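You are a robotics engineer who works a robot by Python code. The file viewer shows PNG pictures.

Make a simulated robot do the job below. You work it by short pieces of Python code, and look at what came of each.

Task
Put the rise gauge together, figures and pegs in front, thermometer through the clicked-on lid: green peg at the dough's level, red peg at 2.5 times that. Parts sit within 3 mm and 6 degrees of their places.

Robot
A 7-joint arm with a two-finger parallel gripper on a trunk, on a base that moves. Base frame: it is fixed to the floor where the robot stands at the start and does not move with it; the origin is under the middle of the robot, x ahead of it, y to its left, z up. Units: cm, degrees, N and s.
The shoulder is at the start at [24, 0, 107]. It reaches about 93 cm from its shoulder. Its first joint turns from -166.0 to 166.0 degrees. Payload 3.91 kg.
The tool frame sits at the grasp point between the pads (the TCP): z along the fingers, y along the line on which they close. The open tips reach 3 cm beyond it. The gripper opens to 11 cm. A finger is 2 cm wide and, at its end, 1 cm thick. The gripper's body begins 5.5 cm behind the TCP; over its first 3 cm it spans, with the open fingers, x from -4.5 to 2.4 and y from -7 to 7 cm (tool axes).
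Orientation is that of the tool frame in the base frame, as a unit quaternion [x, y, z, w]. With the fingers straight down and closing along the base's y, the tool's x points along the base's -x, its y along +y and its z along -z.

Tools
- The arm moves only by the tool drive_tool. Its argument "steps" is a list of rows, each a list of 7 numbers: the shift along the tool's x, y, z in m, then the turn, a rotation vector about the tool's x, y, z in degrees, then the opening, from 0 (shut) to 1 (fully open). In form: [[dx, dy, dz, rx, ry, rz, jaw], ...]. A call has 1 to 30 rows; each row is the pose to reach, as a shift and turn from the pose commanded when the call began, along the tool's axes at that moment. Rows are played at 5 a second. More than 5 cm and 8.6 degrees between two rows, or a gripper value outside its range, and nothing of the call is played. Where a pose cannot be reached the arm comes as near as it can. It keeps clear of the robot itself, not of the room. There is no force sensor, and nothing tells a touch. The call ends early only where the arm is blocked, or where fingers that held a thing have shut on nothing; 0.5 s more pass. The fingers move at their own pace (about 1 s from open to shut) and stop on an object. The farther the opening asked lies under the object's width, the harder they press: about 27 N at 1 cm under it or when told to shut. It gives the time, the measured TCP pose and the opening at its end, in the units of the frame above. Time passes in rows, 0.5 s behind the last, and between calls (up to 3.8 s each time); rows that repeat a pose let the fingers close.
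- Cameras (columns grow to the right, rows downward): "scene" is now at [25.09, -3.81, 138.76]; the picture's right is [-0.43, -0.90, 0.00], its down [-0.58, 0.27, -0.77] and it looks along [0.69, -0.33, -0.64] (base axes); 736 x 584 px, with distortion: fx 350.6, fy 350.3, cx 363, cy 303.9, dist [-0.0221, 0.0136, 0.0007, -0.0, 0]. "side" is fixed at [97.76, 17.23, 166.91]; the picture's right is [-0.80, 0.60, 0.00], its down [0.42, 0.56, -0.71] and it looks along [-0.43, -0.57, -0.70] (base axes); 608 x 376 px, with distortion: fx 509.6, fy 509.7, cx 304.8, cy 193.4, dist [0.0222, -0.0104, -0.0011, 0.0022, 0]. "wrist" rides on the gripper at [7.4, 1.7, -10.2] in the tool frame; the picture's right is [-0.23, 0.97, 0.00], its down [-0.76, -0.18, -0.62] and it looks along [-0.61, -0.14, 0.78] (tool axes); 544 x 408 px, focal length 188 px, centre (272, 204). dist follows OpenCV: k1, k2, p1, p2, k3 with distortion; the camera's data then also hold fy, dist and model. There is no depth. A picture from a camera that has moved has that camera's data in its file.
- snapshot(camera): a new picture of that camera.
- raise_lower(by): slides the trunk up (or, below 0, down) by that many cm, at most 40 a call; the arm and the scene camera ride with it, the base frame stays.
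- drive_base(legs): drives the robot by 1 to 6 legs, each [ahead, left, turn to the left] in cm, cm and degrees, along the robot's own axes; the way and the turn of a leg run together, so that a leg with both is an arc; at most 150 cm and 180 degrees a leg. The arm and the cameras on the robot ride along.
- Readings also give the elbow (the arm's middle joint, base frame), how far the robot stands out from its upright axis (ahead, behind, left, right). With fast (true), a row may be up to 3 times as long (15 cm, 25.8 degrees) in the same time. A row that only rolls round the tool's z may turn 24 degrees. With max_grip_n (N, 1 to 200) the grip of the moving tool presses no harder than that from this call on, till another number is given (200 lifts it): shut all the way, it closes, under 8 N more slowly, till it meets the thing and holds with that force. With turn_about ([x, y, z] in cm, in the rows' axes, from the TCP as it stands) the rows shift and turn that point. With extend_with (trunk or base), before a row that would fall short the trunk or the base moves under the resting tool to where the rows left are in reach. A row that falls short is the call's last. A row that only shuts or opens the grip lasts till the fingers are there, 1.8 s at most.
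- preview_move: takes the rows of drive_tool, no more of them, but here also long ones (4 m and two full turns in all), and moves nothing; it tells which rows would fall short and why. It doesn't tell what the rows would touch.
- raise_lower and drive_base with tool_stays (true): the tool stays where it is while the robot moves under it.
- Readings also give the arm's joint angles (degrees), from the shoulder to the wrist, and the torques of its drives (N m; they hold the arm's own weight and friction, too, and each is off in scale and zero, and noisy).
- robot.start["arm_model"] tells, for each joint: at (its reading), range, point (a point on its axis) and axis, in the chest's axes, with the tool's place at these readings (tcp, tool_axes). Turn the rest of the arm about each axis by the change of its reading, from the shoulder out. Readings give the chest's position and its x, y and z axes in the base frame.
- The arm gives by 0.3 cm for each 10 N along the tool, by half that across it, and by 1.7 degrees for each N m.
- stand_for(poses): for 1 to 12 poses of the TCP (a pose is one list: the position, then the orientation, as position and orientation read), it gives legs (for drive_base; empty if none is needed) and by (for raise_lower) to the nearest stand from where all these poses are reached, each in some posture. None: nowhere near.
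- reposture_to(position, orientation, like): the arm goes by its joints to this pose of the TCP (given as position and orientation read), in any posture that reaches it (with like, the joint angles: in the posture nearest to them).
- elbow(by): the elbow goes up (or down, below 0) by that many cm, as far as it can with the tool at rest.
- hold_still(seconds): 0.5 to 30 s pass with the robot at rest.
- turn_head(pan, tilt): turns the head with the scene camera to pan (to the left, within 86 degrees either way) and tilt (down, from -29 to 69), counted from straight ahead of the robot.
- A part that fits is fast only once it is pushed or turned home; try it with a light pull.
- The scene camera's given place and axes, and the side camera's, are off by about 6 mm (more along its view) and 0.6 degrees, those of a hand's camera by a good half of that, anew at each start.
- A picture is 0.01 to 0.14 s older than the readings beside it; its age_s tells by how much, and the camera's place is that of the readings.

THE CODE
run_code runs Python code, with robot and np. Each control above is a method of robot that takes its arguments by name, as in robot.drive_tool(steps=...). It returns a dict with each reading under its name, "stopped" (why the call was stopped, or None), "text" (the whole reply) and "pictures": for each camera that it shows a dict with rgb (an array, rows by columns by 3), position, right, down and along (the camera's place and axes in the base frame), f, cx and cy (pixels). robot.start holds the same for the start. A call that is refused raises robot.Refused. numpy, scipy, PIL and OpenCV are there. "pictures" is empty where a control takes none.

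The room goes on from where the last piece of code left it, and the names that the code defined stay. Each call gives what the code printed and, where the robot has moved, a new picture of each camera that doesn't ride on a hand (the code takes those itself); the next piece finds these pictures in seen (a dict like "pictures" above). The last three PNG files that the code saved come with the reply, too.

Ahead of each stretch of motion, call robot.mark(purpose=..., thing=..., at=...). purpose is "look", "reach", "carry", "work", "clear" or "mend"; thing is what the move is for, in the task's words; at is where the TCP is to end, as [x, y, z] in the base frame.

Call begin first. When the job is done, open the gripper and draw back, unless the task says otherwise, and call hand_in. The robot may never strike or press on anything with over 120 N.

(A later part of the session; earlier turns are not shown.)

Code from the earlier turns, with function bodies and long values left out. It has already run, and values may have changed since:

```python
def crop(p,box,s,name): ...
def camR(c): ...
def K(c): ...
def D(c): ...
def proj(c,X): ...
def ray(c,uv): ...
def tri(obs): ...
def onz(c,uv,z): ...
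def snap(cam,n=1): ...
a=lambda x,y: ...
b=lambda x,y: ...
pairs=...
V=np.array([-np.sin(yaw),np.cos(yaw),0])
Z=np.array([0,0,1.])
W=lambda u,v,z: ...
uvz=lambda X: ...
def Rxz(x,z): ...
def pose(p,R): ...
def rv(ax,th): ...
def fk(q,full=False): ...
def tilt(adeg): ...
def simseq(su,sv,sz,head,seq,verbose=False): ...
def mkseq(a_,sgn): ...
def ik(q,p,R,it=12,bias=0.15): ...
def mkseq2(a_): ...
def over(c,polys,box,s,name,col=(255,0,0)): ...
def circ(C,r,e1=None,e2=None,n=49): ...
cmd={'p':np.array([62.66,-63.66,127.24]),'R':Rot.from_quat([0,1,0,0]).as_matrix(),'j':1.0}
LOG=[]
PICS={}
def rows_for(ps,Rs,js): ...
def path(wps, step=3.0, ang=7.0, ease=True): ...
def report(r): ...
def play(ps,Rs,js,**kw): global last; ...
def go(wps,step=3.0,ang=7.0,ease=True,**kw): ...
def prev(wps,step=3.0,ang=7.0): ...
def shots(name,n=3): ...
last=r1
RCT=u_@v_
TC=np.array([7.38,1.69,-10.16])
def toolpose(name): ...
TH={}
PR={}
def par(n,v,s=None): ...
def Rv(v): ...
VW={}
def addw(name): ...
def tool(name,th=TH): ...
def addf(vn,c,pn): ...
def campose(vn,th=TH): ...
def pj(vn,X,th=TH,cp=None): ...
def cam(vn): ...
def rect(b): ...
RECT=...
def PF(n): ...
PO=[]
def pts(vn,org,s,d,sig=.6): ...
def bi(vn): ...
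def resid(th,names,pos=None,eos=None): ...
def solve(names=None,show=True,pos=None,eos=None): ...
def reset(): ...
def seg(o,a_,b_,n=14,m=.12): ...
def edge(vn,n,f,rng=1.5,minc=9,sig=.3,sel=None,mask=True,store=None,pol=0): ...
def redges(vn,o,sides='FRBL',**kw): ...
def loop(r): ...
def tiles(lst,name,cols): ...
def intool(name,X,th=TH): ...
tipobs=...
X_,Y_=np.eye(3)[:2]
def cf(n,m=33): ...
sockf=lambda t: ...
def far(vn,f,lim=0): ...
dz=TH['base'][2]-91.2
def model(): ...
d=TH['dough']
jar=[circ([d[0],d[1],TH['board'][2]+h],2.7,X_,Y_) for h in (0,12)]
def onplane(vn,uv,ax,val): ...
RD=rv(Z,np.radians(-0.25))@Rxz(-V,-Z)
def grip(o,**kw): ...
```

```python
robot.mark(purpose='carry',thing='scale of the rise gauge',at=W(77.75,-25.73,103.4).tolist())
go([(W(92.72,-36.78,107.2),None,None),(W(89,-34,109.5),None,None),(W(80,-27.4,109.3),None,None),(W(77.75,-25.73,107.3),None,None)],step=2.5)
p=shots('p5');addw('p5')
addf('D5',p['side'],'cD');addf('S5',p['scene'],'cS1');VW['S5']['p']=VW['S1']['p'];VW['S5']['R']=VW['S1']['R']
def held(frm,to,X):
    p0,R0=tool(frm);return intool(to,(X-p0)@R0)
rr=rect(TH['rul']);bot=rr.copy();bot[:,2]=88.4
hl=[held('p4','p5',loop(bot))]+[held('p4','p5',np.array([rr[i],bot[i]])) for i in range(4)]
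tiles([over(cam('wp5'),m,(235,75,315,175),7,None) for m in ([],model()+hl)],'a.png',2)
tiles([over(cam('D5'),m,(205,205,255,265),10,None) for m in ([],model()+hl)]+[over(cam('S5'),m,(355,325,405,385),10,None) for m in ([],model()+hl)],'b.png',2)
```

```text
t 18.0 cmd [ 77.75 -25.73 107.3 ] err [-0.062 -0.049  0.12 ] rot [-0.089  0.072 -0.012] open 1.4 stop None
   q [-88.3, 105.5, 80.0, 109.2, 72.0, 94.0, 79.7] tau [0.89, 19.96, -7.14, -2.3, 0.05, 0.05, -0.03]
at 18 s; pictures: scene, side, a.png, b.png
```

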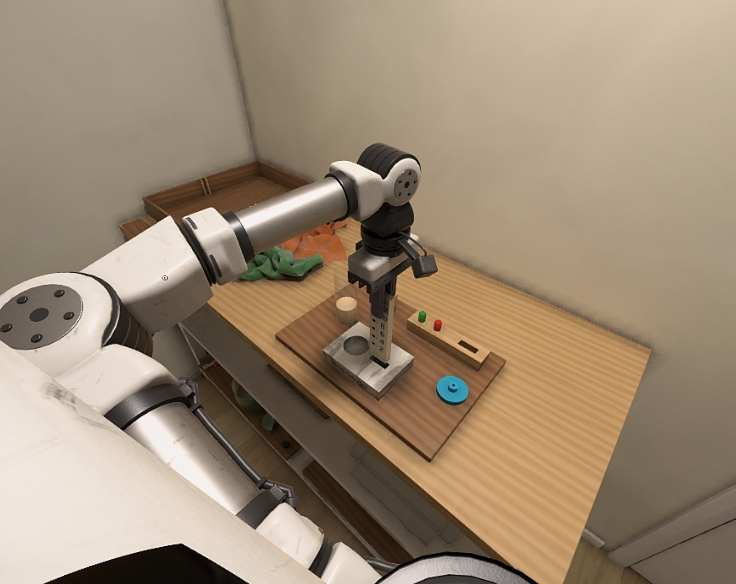

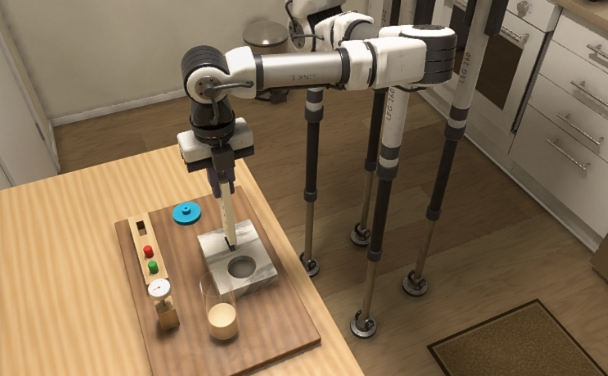

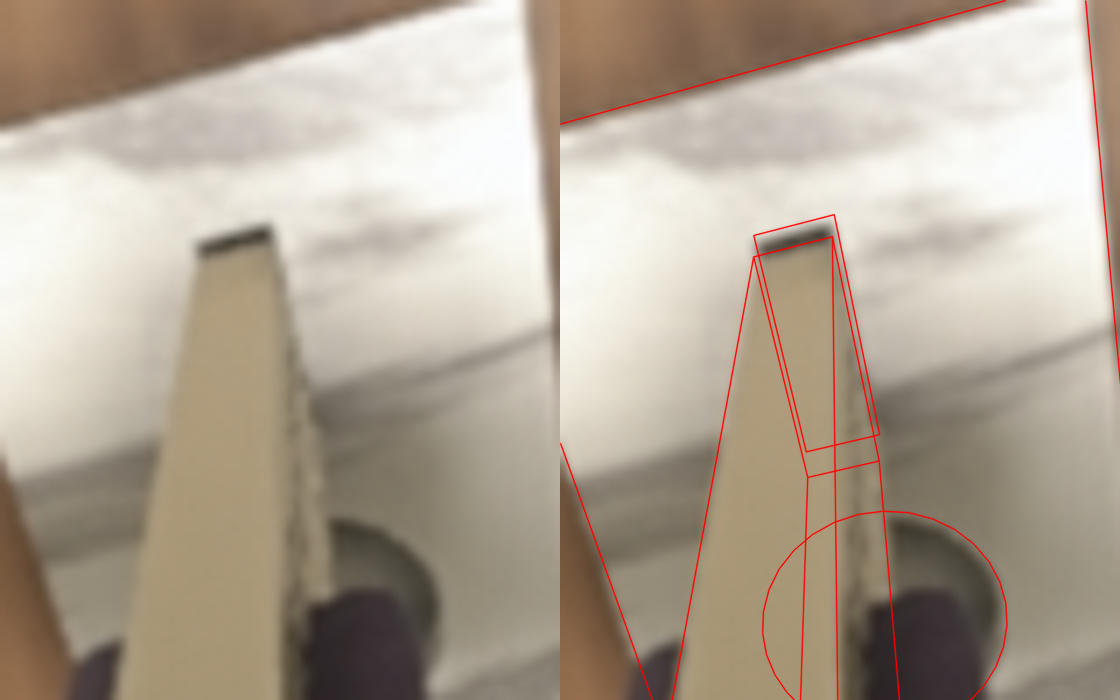

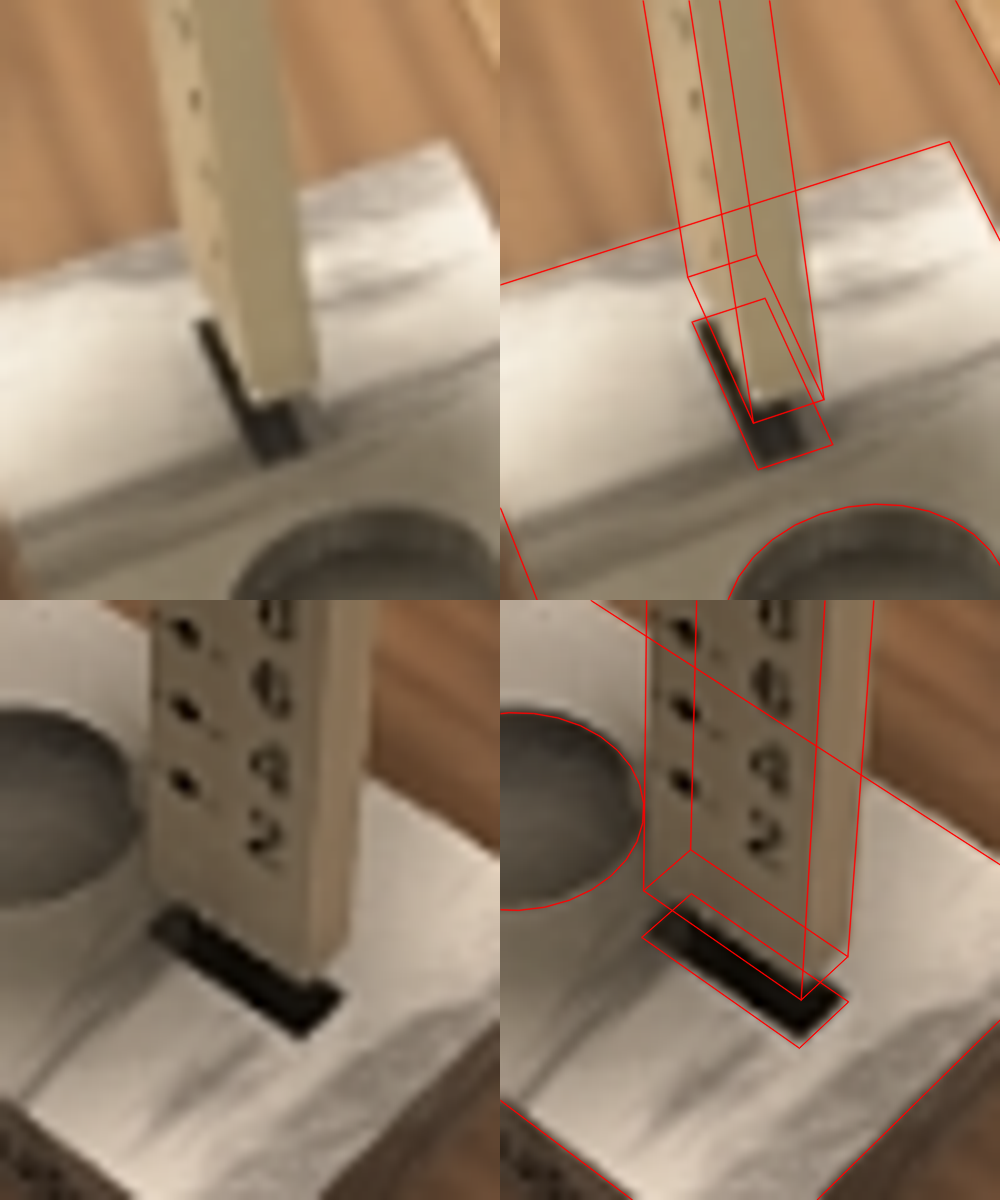

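```python
def campose(vn,th=TH):
    v=VW[vn]
    if v['kind']=='w':
        p,R=tool(v['tool'],th);m=th['wm'];return p+R@(TC+m[:3]),Rv(m[3:])@RCT@R.T
    m=th[v['pn']]
    if 'x'+vn in th: m=m+th['x'+vn]
    return v['p']+m[:3],Rv(m[3:])@v['R']
def addall(name):
    addw(name);p=PICS[name];k=name[1:]
    addf('D'+k,p['side'],'cD');addf('S'+k,p['scene'],'cS1');VW['S'+k]['p']=VW['S1']['p'];VW['S'+k]['R']=VW['S1']['R'];par('xS'+k,np.zeros(6),[.04]*3+[.06]*3)
par('xS5',np.zeros(6),[.04]*3+[.06]*3)
par('hr',[77.72,-25.77,92.75,0,0,-.25],[1,1,1,.3,.3,.4])
def hrul(t,n='hr'):
    h=t[n];c=np.array([[-.7,2,0],[-.7,-2,0],[.7,-2,0],[.7,2,0]]);R=Rv(h[3:]);return h[:3]+c@R.T,R[:,2]
def vert(i,n='hr',lo=.8,hi=9): return lambda t:hrul(t,n)[0][i]+np.outer(np.linspace(lo,hi,16),hrul(t,n)[1])
def bote(i,j): return lambda t:hrul(t)[0][i]+np.outer(np.linspace(.25,.75,6),hrul(t)[0][j]-hrul(t)[0][i])
for it in range(2):
    redges('wp4','base','FRB');redges('wp4','slot');edge('wp4','lid',cf('lid'));redges('wp4','rack','R')
    redges('wp5','base','FRB');redges('wp5','rack');edge('wp5','lid',cf('lid'));redges('S5','base','FR');redges('S5','rack','FL');edge('S5','lid',cf('lid'));edge('S5','dial',cf('dial'));redges('S5','slot','F')
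    edge('wp5','h2',vert(2,hi=8));edge('wp5','h1',vert(1),minc=4);edge('wp5','hb',bote(1,2))
    edge('D5','h0',vert(0),minc=4);edge('D5','h3',vert(3),minc=4);edge('D5','h2',vert(2),minc=4);edge('D5','hb',bote(0,3))
    for i in (0,1,2): edge('S5','h%d'%i,vert(i),minc=3)
    edge('S5','hb',bote(1,2),minc=4)
    solve(show=['wm','tp4','tp5','xS5','slot','base','hr','rul','sock','bias'] if it else False)
print(tool('p5')[0],tool('p4')[0])
r0,ax=hrul(TH);hl=[loop(r0)]+[np.array([x,x+10*ax]) for x in r0]
tiles([over(cam('wp5'),model()+hl,(235,85,305,155),7,None),over(cam('D5'),model()+hl,(205,210,255,260),10,None),over(cam('S5'),model()+hl,(355,328,405,378),10,None)],'b.png',3)
over(cam('wp5'),model(),(100,0,400,245),4,'a.png');
```

```text
rms 0.423004608322626
rms 0.42244341299601434
wm [-0.339  0.123  0.243  0.106  0.253 -0.048] +- [0.05 0.03 0.14 0.06 0.08 0.08]
base [ 77.768 -22.691  90.927  -0.408  10.989  15.001] +- [0.03 0.04 0.15 0.11 0.01 0.01]
slot [ 77.747 -25.701   1.503   4.056] +- [0.03 0.04 0.02 0.03]
rul [ 92.703 -36.808 104.506  -0.369   1.403   3.998] +- [0.03 0.05 0.15 0.45 0.02 0.02]
bias [0.308 0.045 0.092] +- [0.03 0.03 0.04]
sock [ 77.796 -19.499   2.676] +- [0.04 0.05 0.01]
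tp4 [ 0.016  0.019 -0.045 -0.01  -0.035 -0.017] +- [0.03 0.03 0.03 0.05 0.05 0.04]
tp5 [-0.02  -0.056  0.002 -0.044  0.031 -0.015] +- [0.03 0.03 0.03 0.05 0.05 0.04]
xS5 [-0.007 -0.003 -0.023  0.059  0.02  -0.005] +- [0.04 0.03 0.04 0.03 0.03 0.05]
hr [ 77.692 -25.77   92.621   0.039  -0.055  -0.455] +- [0.04 0.05 0.16 0.23 0.19 0.24]
[ 77.721 -25.801 107.327] [ 92.726 -36.822 103.424]
at 18 s; pictures: b.png, a.png
```

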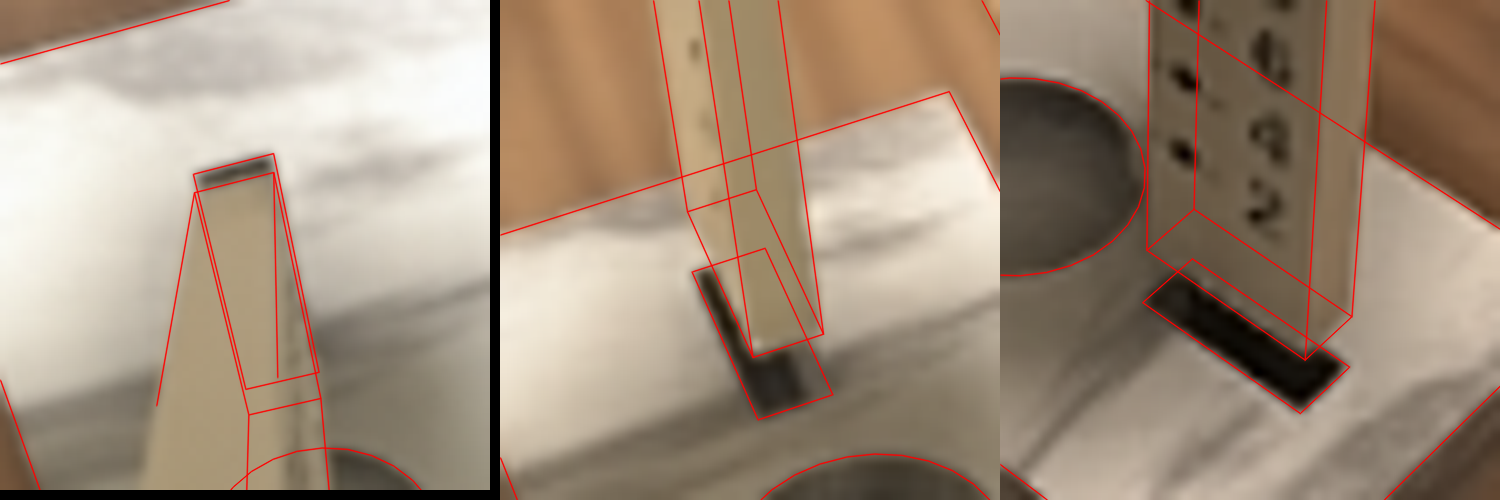

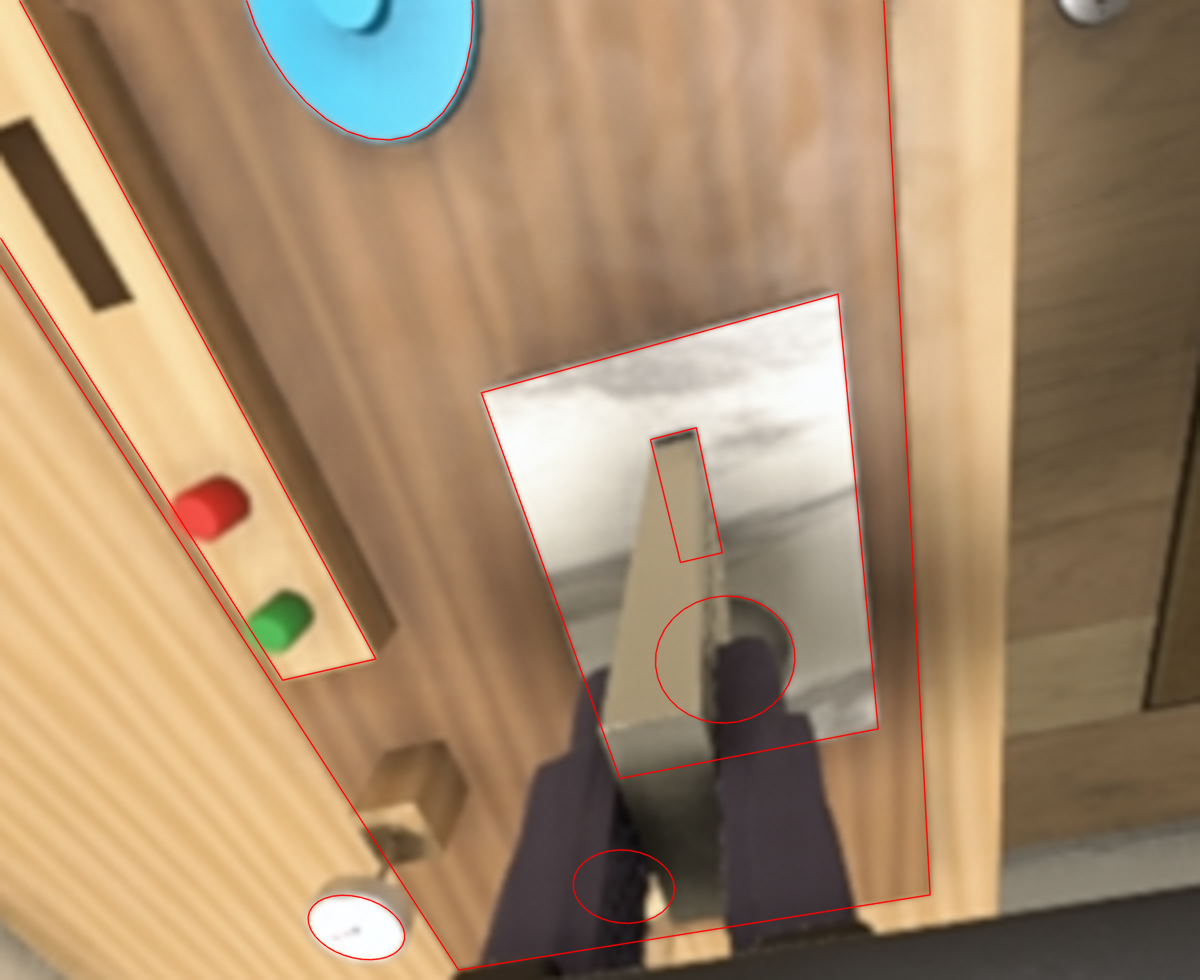

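```python
def tau(n=8): 
    rs=[robot.snapshot(camera='wrist') for i in range(n)]
    return np.mean([r['joint torques'] for r in rs],0) if 'joint torques' in rs[0] else np.array(last['joint torques'])
def force(t0,t1=None):
    t1=tau() if t1 is None else t1
    pp,RR,pts_,axs=fk(np.array(last['joint angles']),True);J=np.cross(axs,pp-pts_)/100
    w=1/np.array([.3,.3,.2,.2,.06,.06,.06])
    return uvz(-np.linalg.lstsq(J*w[:,None],(t1-t0)*w,rcond=None)[0]).round(1)
print([robot.snapshot(camera='wrist').get('joint torques') for i in range(3)])
T0=tau()
go([(W(77.80,-25.665,106.0),None,None),(W(77.80,-25.665,105.0),None,None)],step=.6,ease=False)
print(force(T0))
```

```text
[None, None, None]
t 19.2 cmd [ 77.8   -25.665 105.   ] err [-0.089  0.014  0.13 ] rot [ 0.     0.    -0.012] open 1.38 stop None
   q [-88.3, 104.0, 82.1, 110.1, 74.1, 92.4, 79.5] tau [-0.13, 19.01, -6.98, -1.71, 0.12, -0.16, -0.01]
[-0.7 -0.1  1.6]
at 19 s; pictures: scene, side
```

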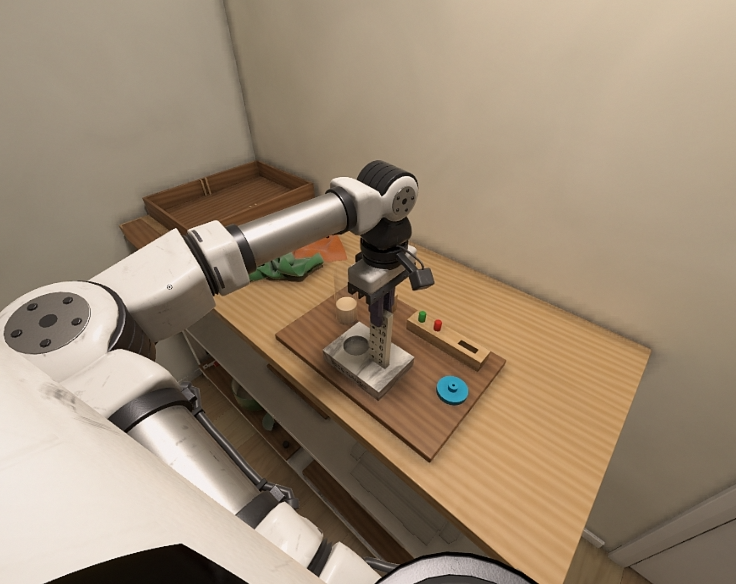

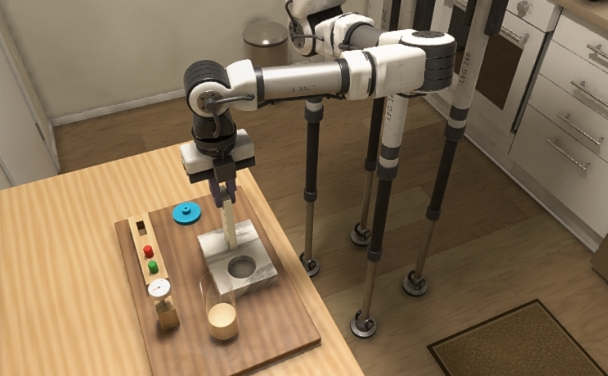

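```python
def tau(): return np.array(last['joint torques'])
T0=(T0+tau())/2
robot.mark(purpose='work',thing='scale of the rise gauge',at=W(77.8,-25.665,103.1).tolist())
go([(W(77.80,-25.665,103.1),None,None)],step=.4,ease=False)
print(force(T0))
p=shots('p6');p['load']=1;addw('p6');print(tool('p6')[0])
tiles([over(PICS[n]['wrist'],[],(215,70,335,210),5,None) for n in('p5','p6')],'a.png',2)
```

```text
t 20.6 cmd [ 77.8   -25.665 103.1  ] err [-0.126 -0.097  1.83 ] rot [ 0.285 -0.377  0.149] open 1.38 stop None
   q [-88.2, 103.6, 82.5, 110.4, 74.9, 91.9, 79.3] tau [1.86, 7.72, 4.98, 0.76, 0.08, -0.55, 0.01]
[-3.   0.4 35.7]
[ 77.703 -25.715 104.955]
at 21 s; pictures: scene, side, a.png
```

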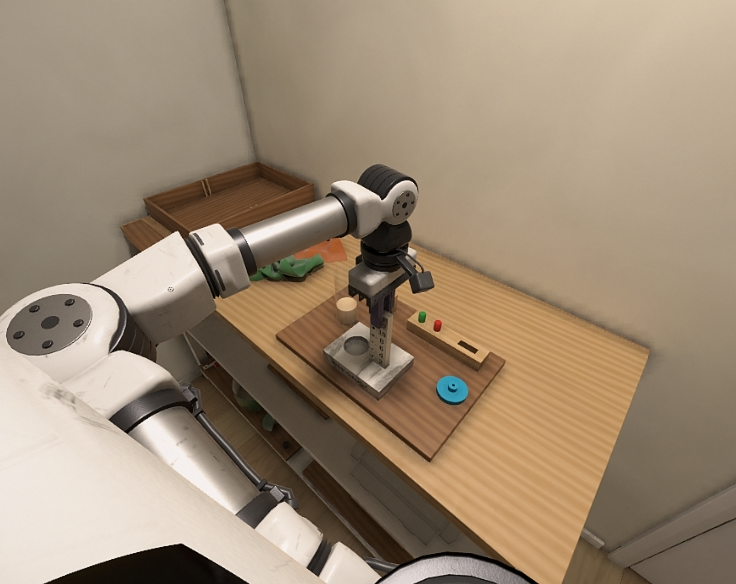

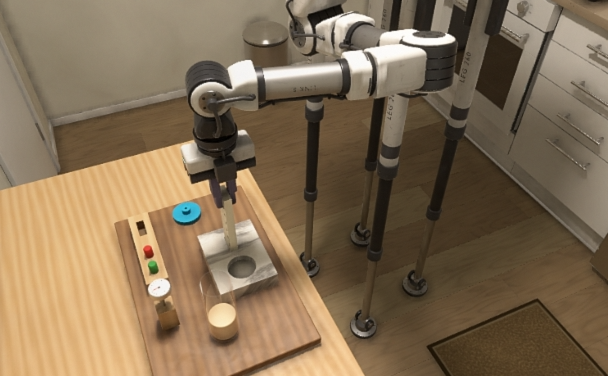

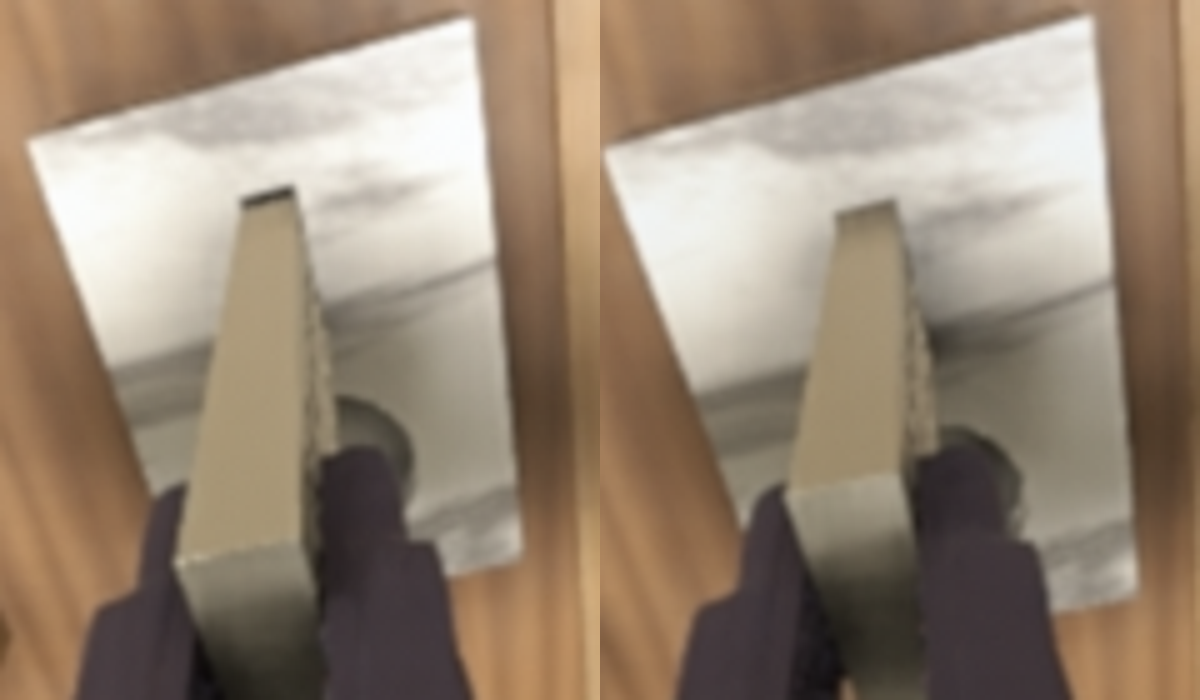

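```python
addall('p6')
for it in range(2):
    redges('wp6','base','FRB');redges('wp6','rack');edge('wp6','lid',cf('lid'));redges('S6','base','FR',rng=2);redges('S6','rack','FL',rng=2);edge('S6','lid',cf('lid'),rng=2);edge('S6','dial',cf('dial'),rng=2)
    solve(['tp6','xS6'],show=it==1)
print(tool('p6')[0])
for vn,pp in (('wp5',((177,562),(303,544))),('wp6',((187,492),(301,472)))):
    c=cam(vn);d=[ray(c,(215+x/5-.5,70+y/5-.5)) for x,y in pp];d=[k/-k[2] for k in d];h=1.4/np.linalg.norm(d[0]-d[1]);print(vn,h,c['position']+h*d[0],c['position']+h*d[1], onplane(vn,(215+pp[0][0]/5-.5,70+pp[0][1]/5-.5),1,-27.72))
ax=[np.array([[77.05,-24.6,z]]) for z in (92.28,94.28,96.28,98.28)]
tiles([over(cam('S6'),m,(350,290,410,380),10,None) for m in ([],ax)],'a.png',2)
```

```text
rms 0.42269807142391774
rms 0.42096894473160973
tp6 [-0.036 -0.013 -0.065  0.006  0.065 -0.028] +- [0.02 0.01 0.02 0.05 0.05 0.03]
xS6 [-0.037 -0.017  0.008  0.049  0.016  0.057] +- [0.03 0.03 0.04 0.03 0.03 0.04]
[ 77.668 -25.728 104.889]
wp5 8.835567455559852 [ 78.376 -27.758 108.429] [ 76.979 -27.657 108.429] [ 78.395 -27.72  108.362]
wp6 10.186594980820963 [ 78.306 -27.793 104.573] [ 76.907 -27.735 104.573] [ 78.343 -27.72  104.425]
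at 21 s; pictures: a.png
```

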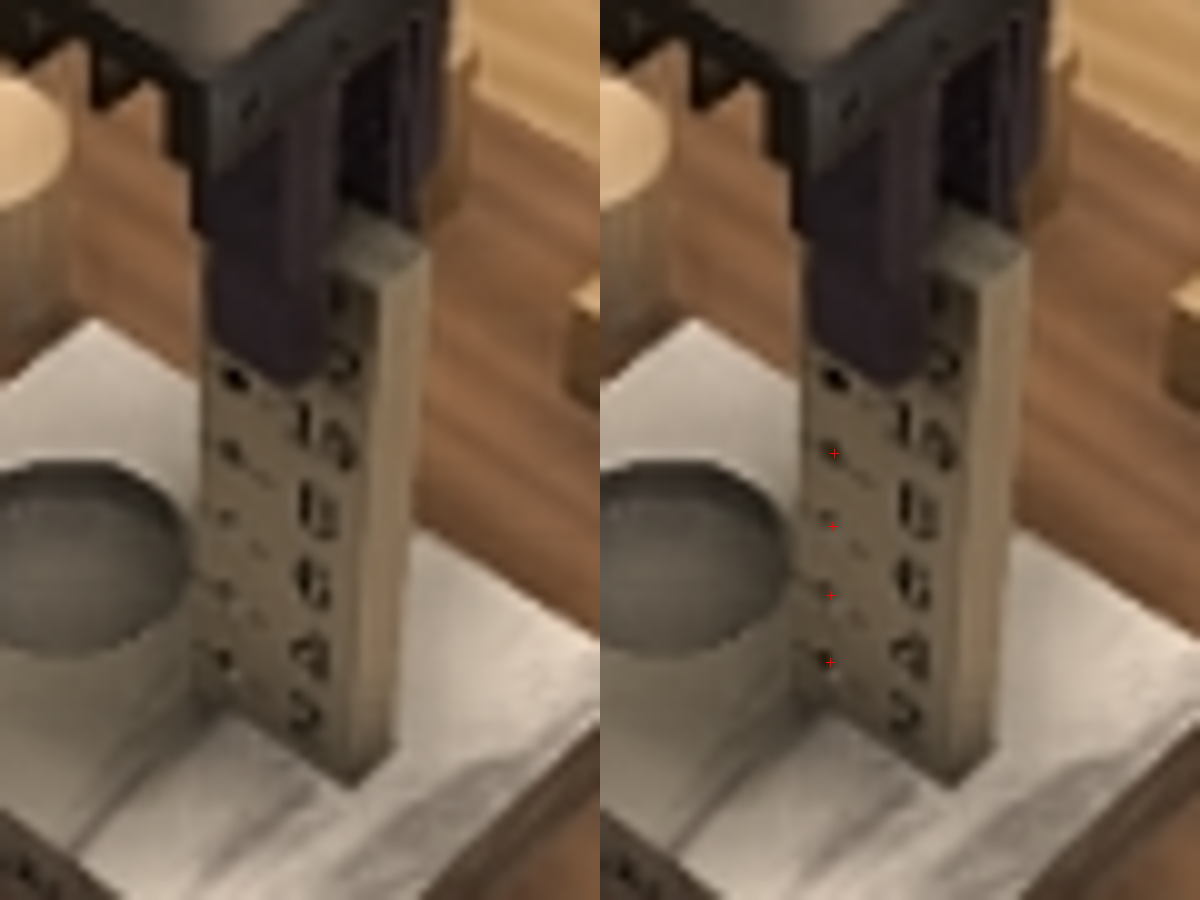

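```python
robot.mark(purpose='work',thing='scale of the rise gauge',at=W(77.79,-25.68,105.35).tolist())
go([(W(77.79,-25.68,105.35),None,None)],step=.6,ease=False)
print(force(T0))
p=shots('p7');p['load']=1;addw('p7');print(tool('p7')[0])
tiles([over(PICS[n]['wrist'],[],(215,70,335,210),5,None) for n in('p6','p7')],'a.png',2)
```

```text
t 21.8 cmd [ 77.79 -25.68 105.35] err [-0.135  0.006  0.1  ] rot [-0.161 -0.017 -0.102] open 1.38 stop None
   q [-88.2, 104.2, 81.7, 110.0, 73.8, 92.7, 79.5] tau [1.11, 20.22, -7.37, -2.11, 0.06, -0.01, -0.08]
[ 0.1  0.2 -1.2]
[ 77.667 -25.72  105.451]
at 22 s; pictures: scene, side, a.png
```

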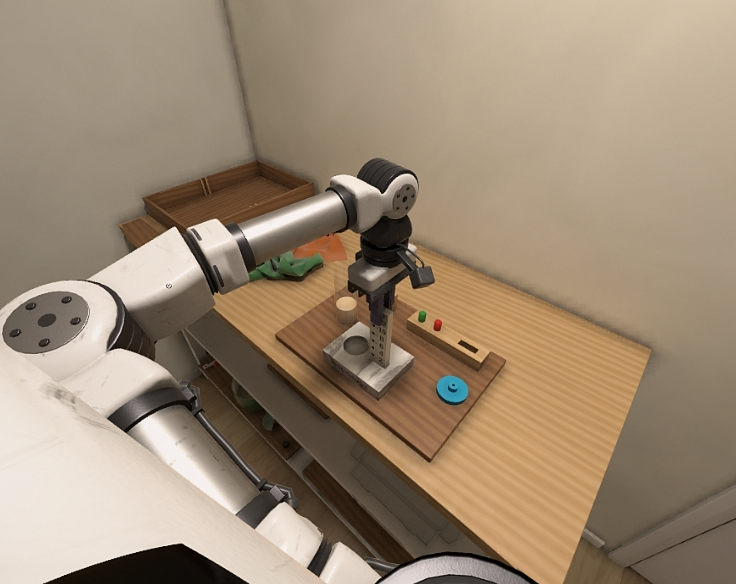

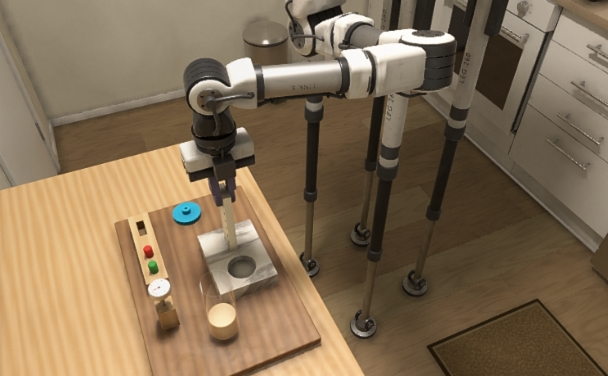

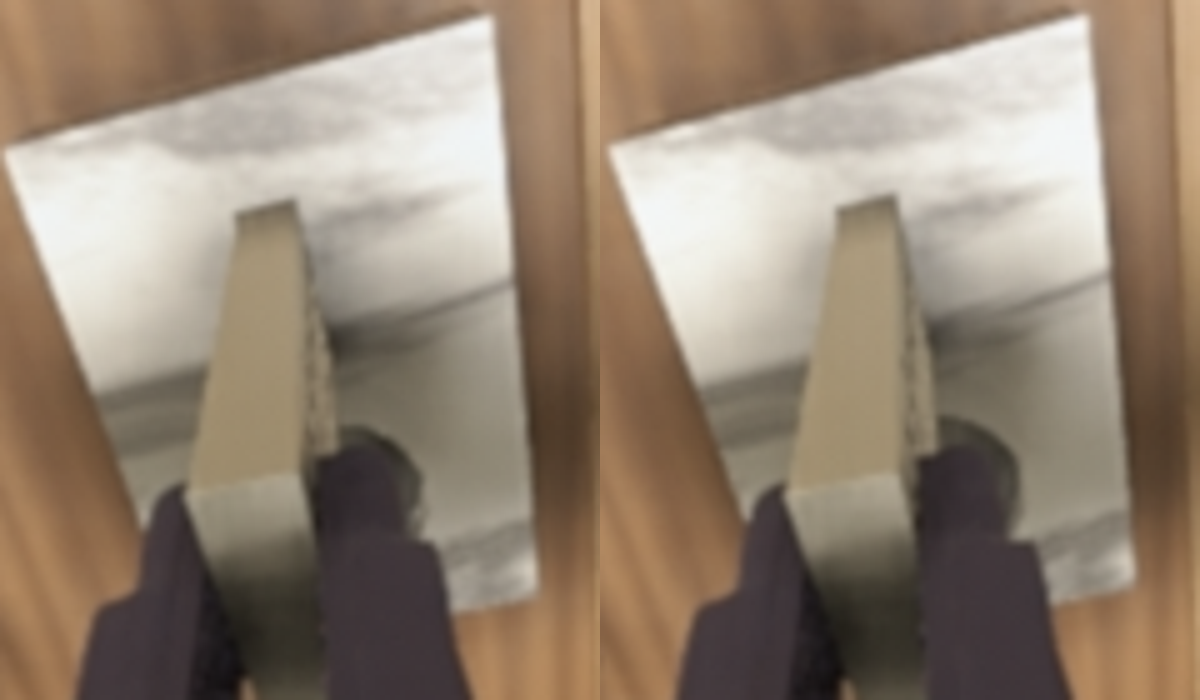

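```python
robot.mark(purpose='work',thing='scale of the rise gauge',at=W(77.82,-25.67,104.6).tolist())
go([(W(77.82,-25.67,107.9),None,None)],step=1.0,ease=False);print(force(T0));w1=snap('wrist')
go([(W(77.82,-25.67,106.3),None,None)],step=.5,ease=False);print(force(T0));w2=snap('wrist')
tiles([over(w,[],(215,70,335,210),4,None) for w in(PICS['p7']['wrist'],w1,w2)],'a.png',3)
```

```text
t 22.7 cmd [ 77.82 -25.67 107.9 ] err [-0.138 -0.131  0.08 ] rot [0.    0.    0.059] open 1.38 stop None
   q [-88.0, 105.8, 79.4, 108.5, 71.5, 94.6, 79.9] tau [1.29, 20.4, -7.3, -2.32, 0.0, 0.02, -0.09]
[ 0.2  0.3 -1.4]
t 23.9 cmd [ 77.82 -25.67 106.3 ] err [-0.045 -0.039  0.02 ] rot [-0.089  0.072 -0.102] open 1.38 stop None
   q [-88.1, 104.7, 80.9, 109.5, 73.1, 93.4, 79.6] tau [0.27, 19.26, -7.25, -1.81, 0.11, -0.12, -0.07]
[-0.3  0.1 -0. ]
at 24 s; pictures: scene, side, a.png
```

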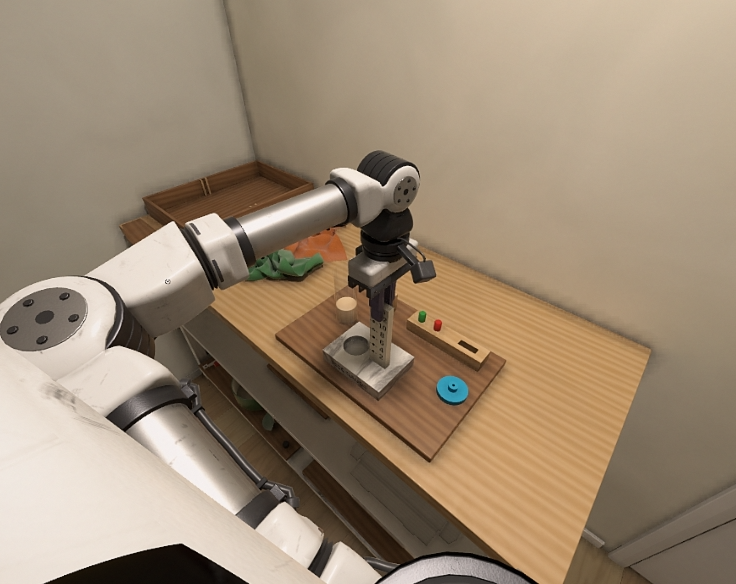

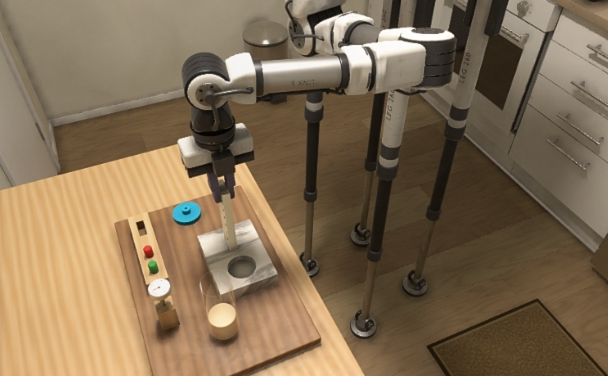

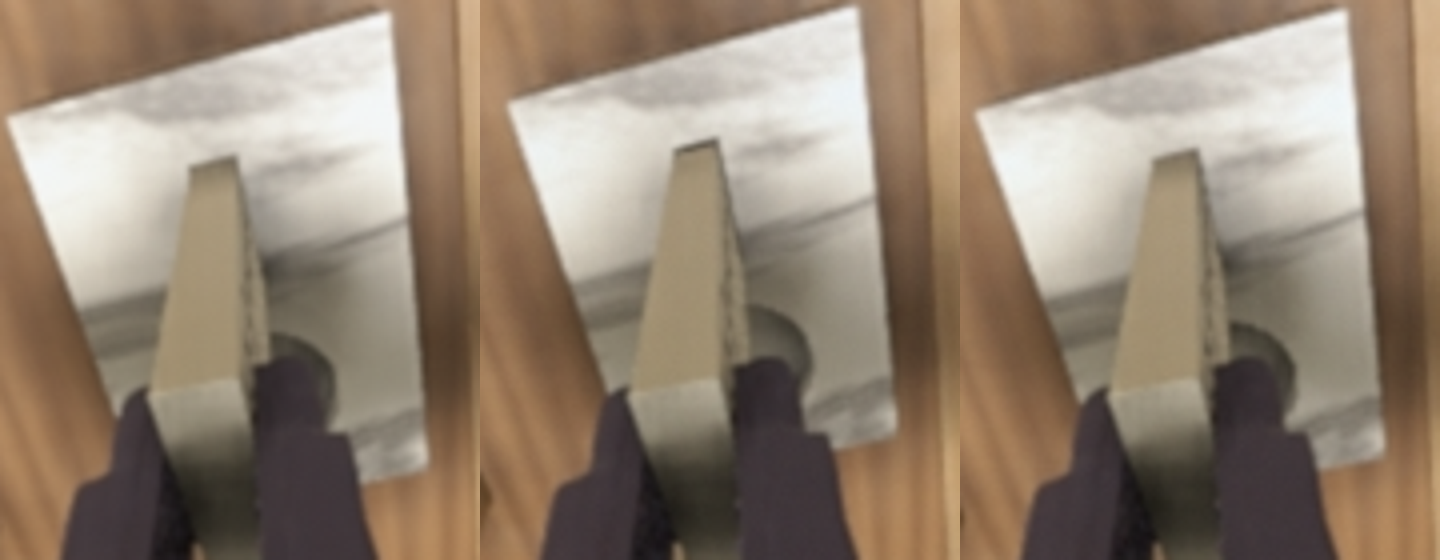

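```python
go([(W(77.82,-25.67,104.1),None,None)],step=.45,ease=False);print(force(T0))
p=shots('p8');p['load']=1;addall('p8')
for it in range(2):
    redges('wp8','base','FRB');redges('wp8','rack');edge('wp8','lid',cf('lid'));solve(['tp8'],show=False)
print(tool('p8')[0])
par('sd',[89.8],1);sf=lambda t:circ(np.r_[t['sock'][:2],t['sd'][0]],t['sock'][2],X_,Y_,33)
for it in range(2):
    for vn in('S0','S1','D0'): edge(vn,'sf',sf,sel=far(vn,sf,-.6),minc=5)
    solve(['sd'])
print('dough top in socket',TH['sd'][0]+TH['dough'][2]-TH['board'][2])
tiles([over(w,[],(215,70,335,210),4,None) for w in(PICS['p6']['wrist'],p['wrist'])],'a.png',2)
```

```text
t 25.1 cmd [ 77.82 -25.67 104.1 ] err [-0.035 -0.037  0.72 ] rot [ 0.089 -0.072  0.149] open 1.38 stop None
   q [-88.1, 103.6, 82.4, 110.3, 74.7, 92.2, 79.2] tau [0.53, 13.74, -1.83, -0.54, 0.22, -0.35, -0.05]
[-1.7 -0.2 16.2]
rms 0.4140657229423009
rms 0.4137843836234324
[ 77.76  -25.705 104.87 ]
rms 0.41333991245199925
sd [89.737] +- [0.02]
rms 0.413346097633076
sd [89.736] +- [0.02]
dough top in socket 94.31144149667665
at 25 s; pictures: scene, side, a.png
```

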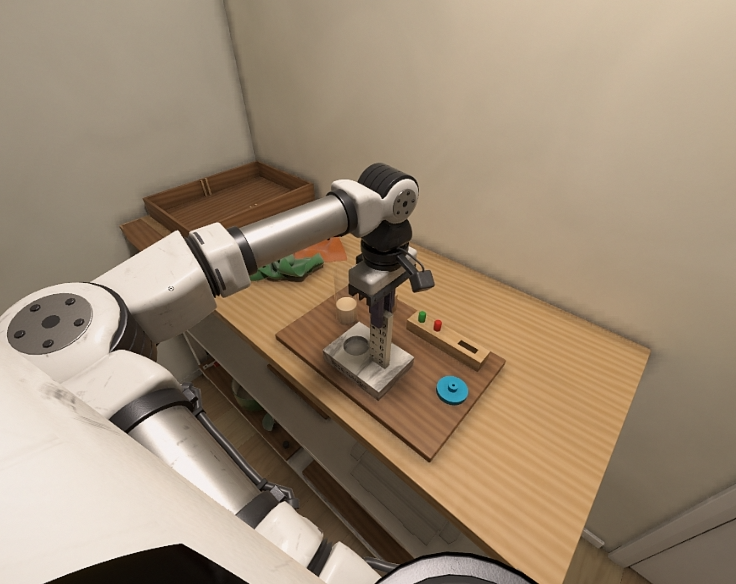

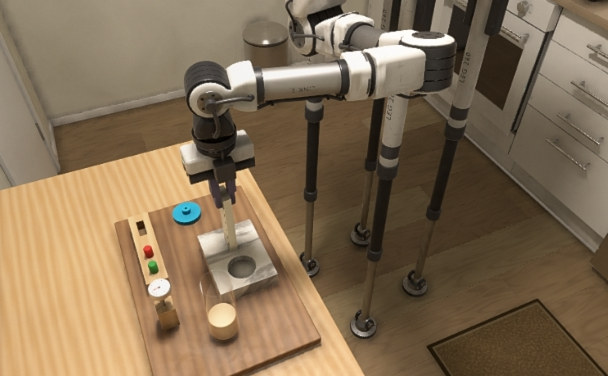

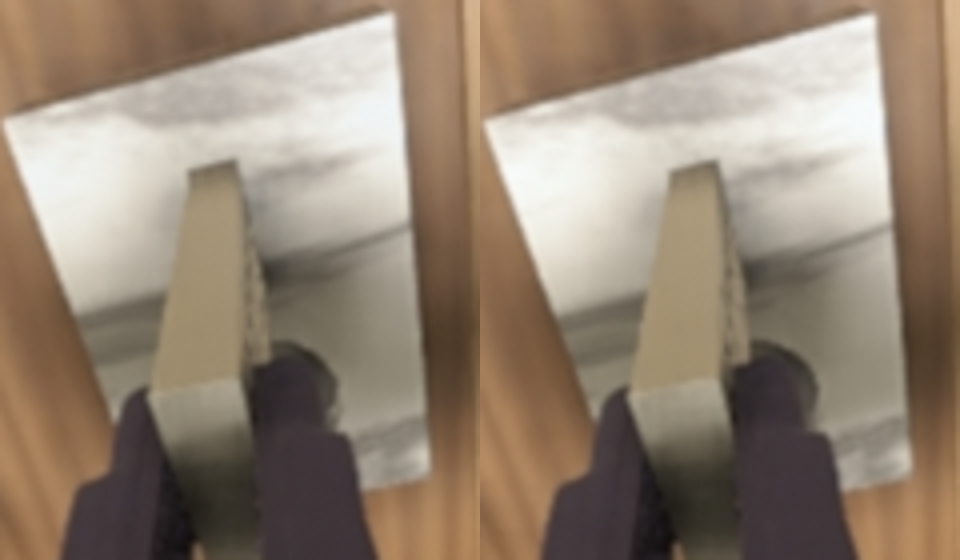

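```python
go([(W(77.82,-25.67,105.15),None,None)],step=.4,ease=False);print(force(T0))
p=shots('p9');p['load']=1;addw('p9')
for it in range(2):
    redges('wp9','base','FRB');redges('wp9','rack');edge('wp9','lid',cf('lid'));solve(['tp9'],show=False)
print(tool('p9')[0])
tiles([over(w,[],(215,70,335,210),5,None) for w in(PICS['p8']['wrist'],p['wrist'])],'a.png',2)
```

```text
t 26.1 cmd [ 77.82 -25.67 105.15] err [ 0.012 -0.067 -0.03 ] rot [ 0.161  0.017 -0.102] open 1.38 stop None
   q [-88.2, 103.9, 82.0, 110.2, 74.1, 92.5, 79.3] tau [0.95, 20.19, -7.23, -1.81, 0.11, -0.1, -0.08]
[-0.3  0.2 -0.6]
rms 0.41138880423866214
rms 0.41124609641856924
[ 77.775 -25.703 105.158]
at 26 s; pictures: scene, side, a.png
```

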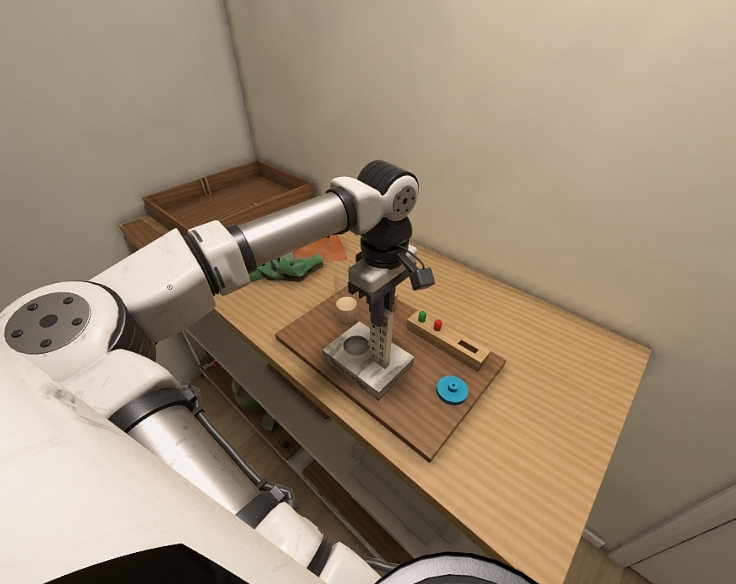

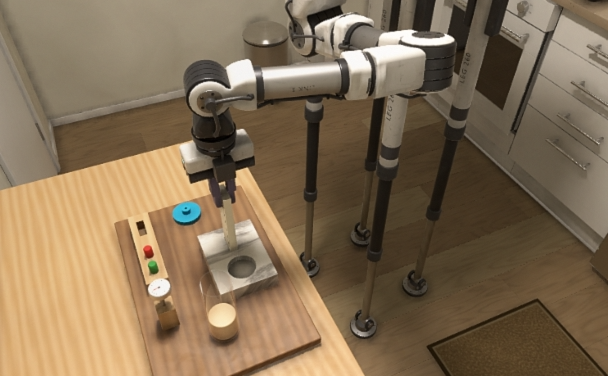

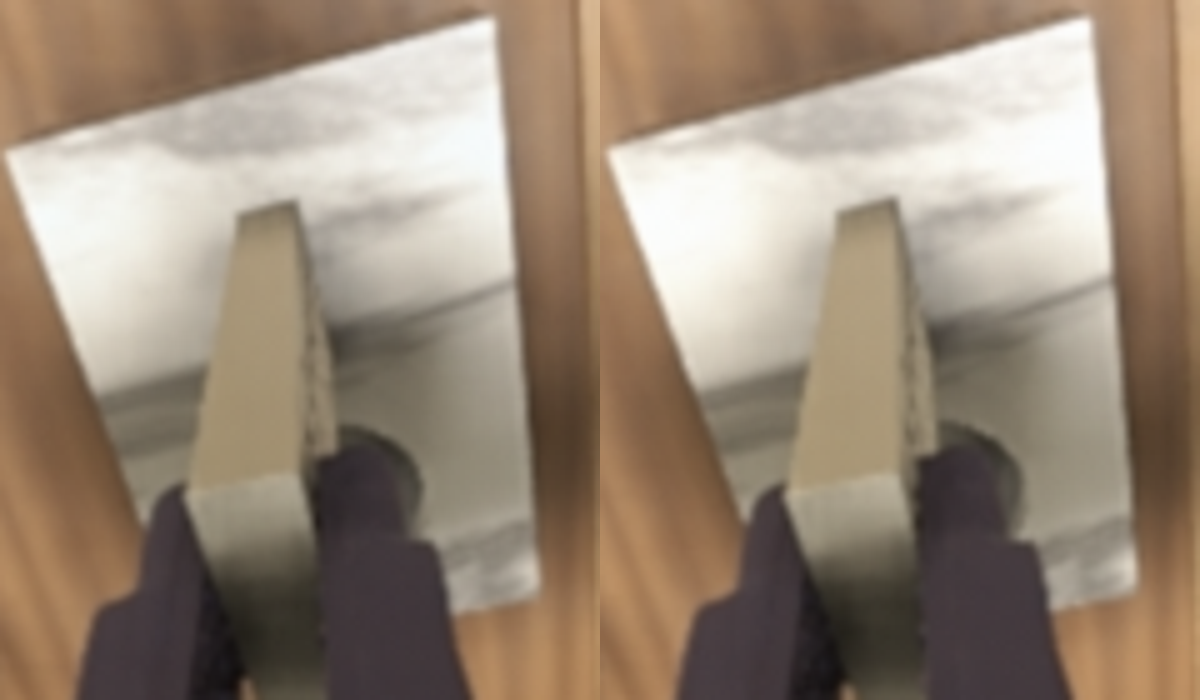

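```python
print([l[0]['j'] for l in LOG])
robot.mark(purpose='carry',thing='scale of the rise gauge',at=W(77.8,-25.67,104.75).tolist())
go([(W(77.80,-25.67,104.75),None,None)],step=.5,ease=False);print(force(T0))
robot.mark(purpose='clear',thing='scale of the rise gauge',at=W(77.8,-25.67,104.75).tolist())
grip(4)
d=TH['dough'];print(d)
robot.mark(purpose='reach',thing='jar with the dough',at=W(d[0],d[1],100.5).tolist())
go([(W(77.8,-25.4,108.2),None,5.5),(W(80.5,-19,109.8),None,7.5),(W(d[0],d[1],106.5),None,8)])
p=shots('p10');addall('p10')
jar=[circ([d[0],d[1],TH['board'][2]+h],2.55,X_,Y_) for h in (0,13.7)]
tiles([over(cam('wp10'),m,(190,0,370,230),4,None) for m in([],model()+jar)],'a.png',2)
```

```text
[np.float64(0.7272727272727273), np.float64(0.45454545454545453), np.float64(0.2727272727272727), 0.0, np.float64(0.0), np.float64(0.0), np.float64(0.0), np.float64(0.0), np.float64(0.0), np.float64(0.0), np.float64(0.0), np.float64(0.0)]
t 26.5 cmd [ 77.8  -25.67 104.75] err [-0.107 -0.087  0.11 ] rot [ 0.161  0.017 -0.102] open 1.38 stop None
   q [-88.2, 103.7, 82.3, 110.3, 74.4, 92.3, 79.3] tau [0.88, 18.22, -6.22, -1.75, 0.17, -0.22, -0.08]
[-1.  -0.1  3.1]
t 27.3 cmd [ 77.8  -25.67 104.75] err [-0.015 -0.18  -0.11 ] rot [ 0.161  0.017 -0.102] open 4.06 stop None
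   q [-88.2, 103.7, 82.4, 110.4, 74.5, 92.2, 79.2] tau [0.3, 19.19, -7.19, -1.83, 0.06, -0.06, -0.03]
[ 84.516 -10.27   92.382   2.308]
t 29.6 cmd [ 84.516 -10.27  106.5  ] err [ 0.104 -0.049  0.15 ] rot [-0.106  0.233 -0.102] open 7.88 stop None
   q [-73.4, 102.7, 86.9, 70.6, 79.0, 97.2, 104.5] tau [-0.14, 26.26, -6.58, -1.09, 0.13, -0.14, -0.09]
at 30 s; pictures: scene, side, a.png
```

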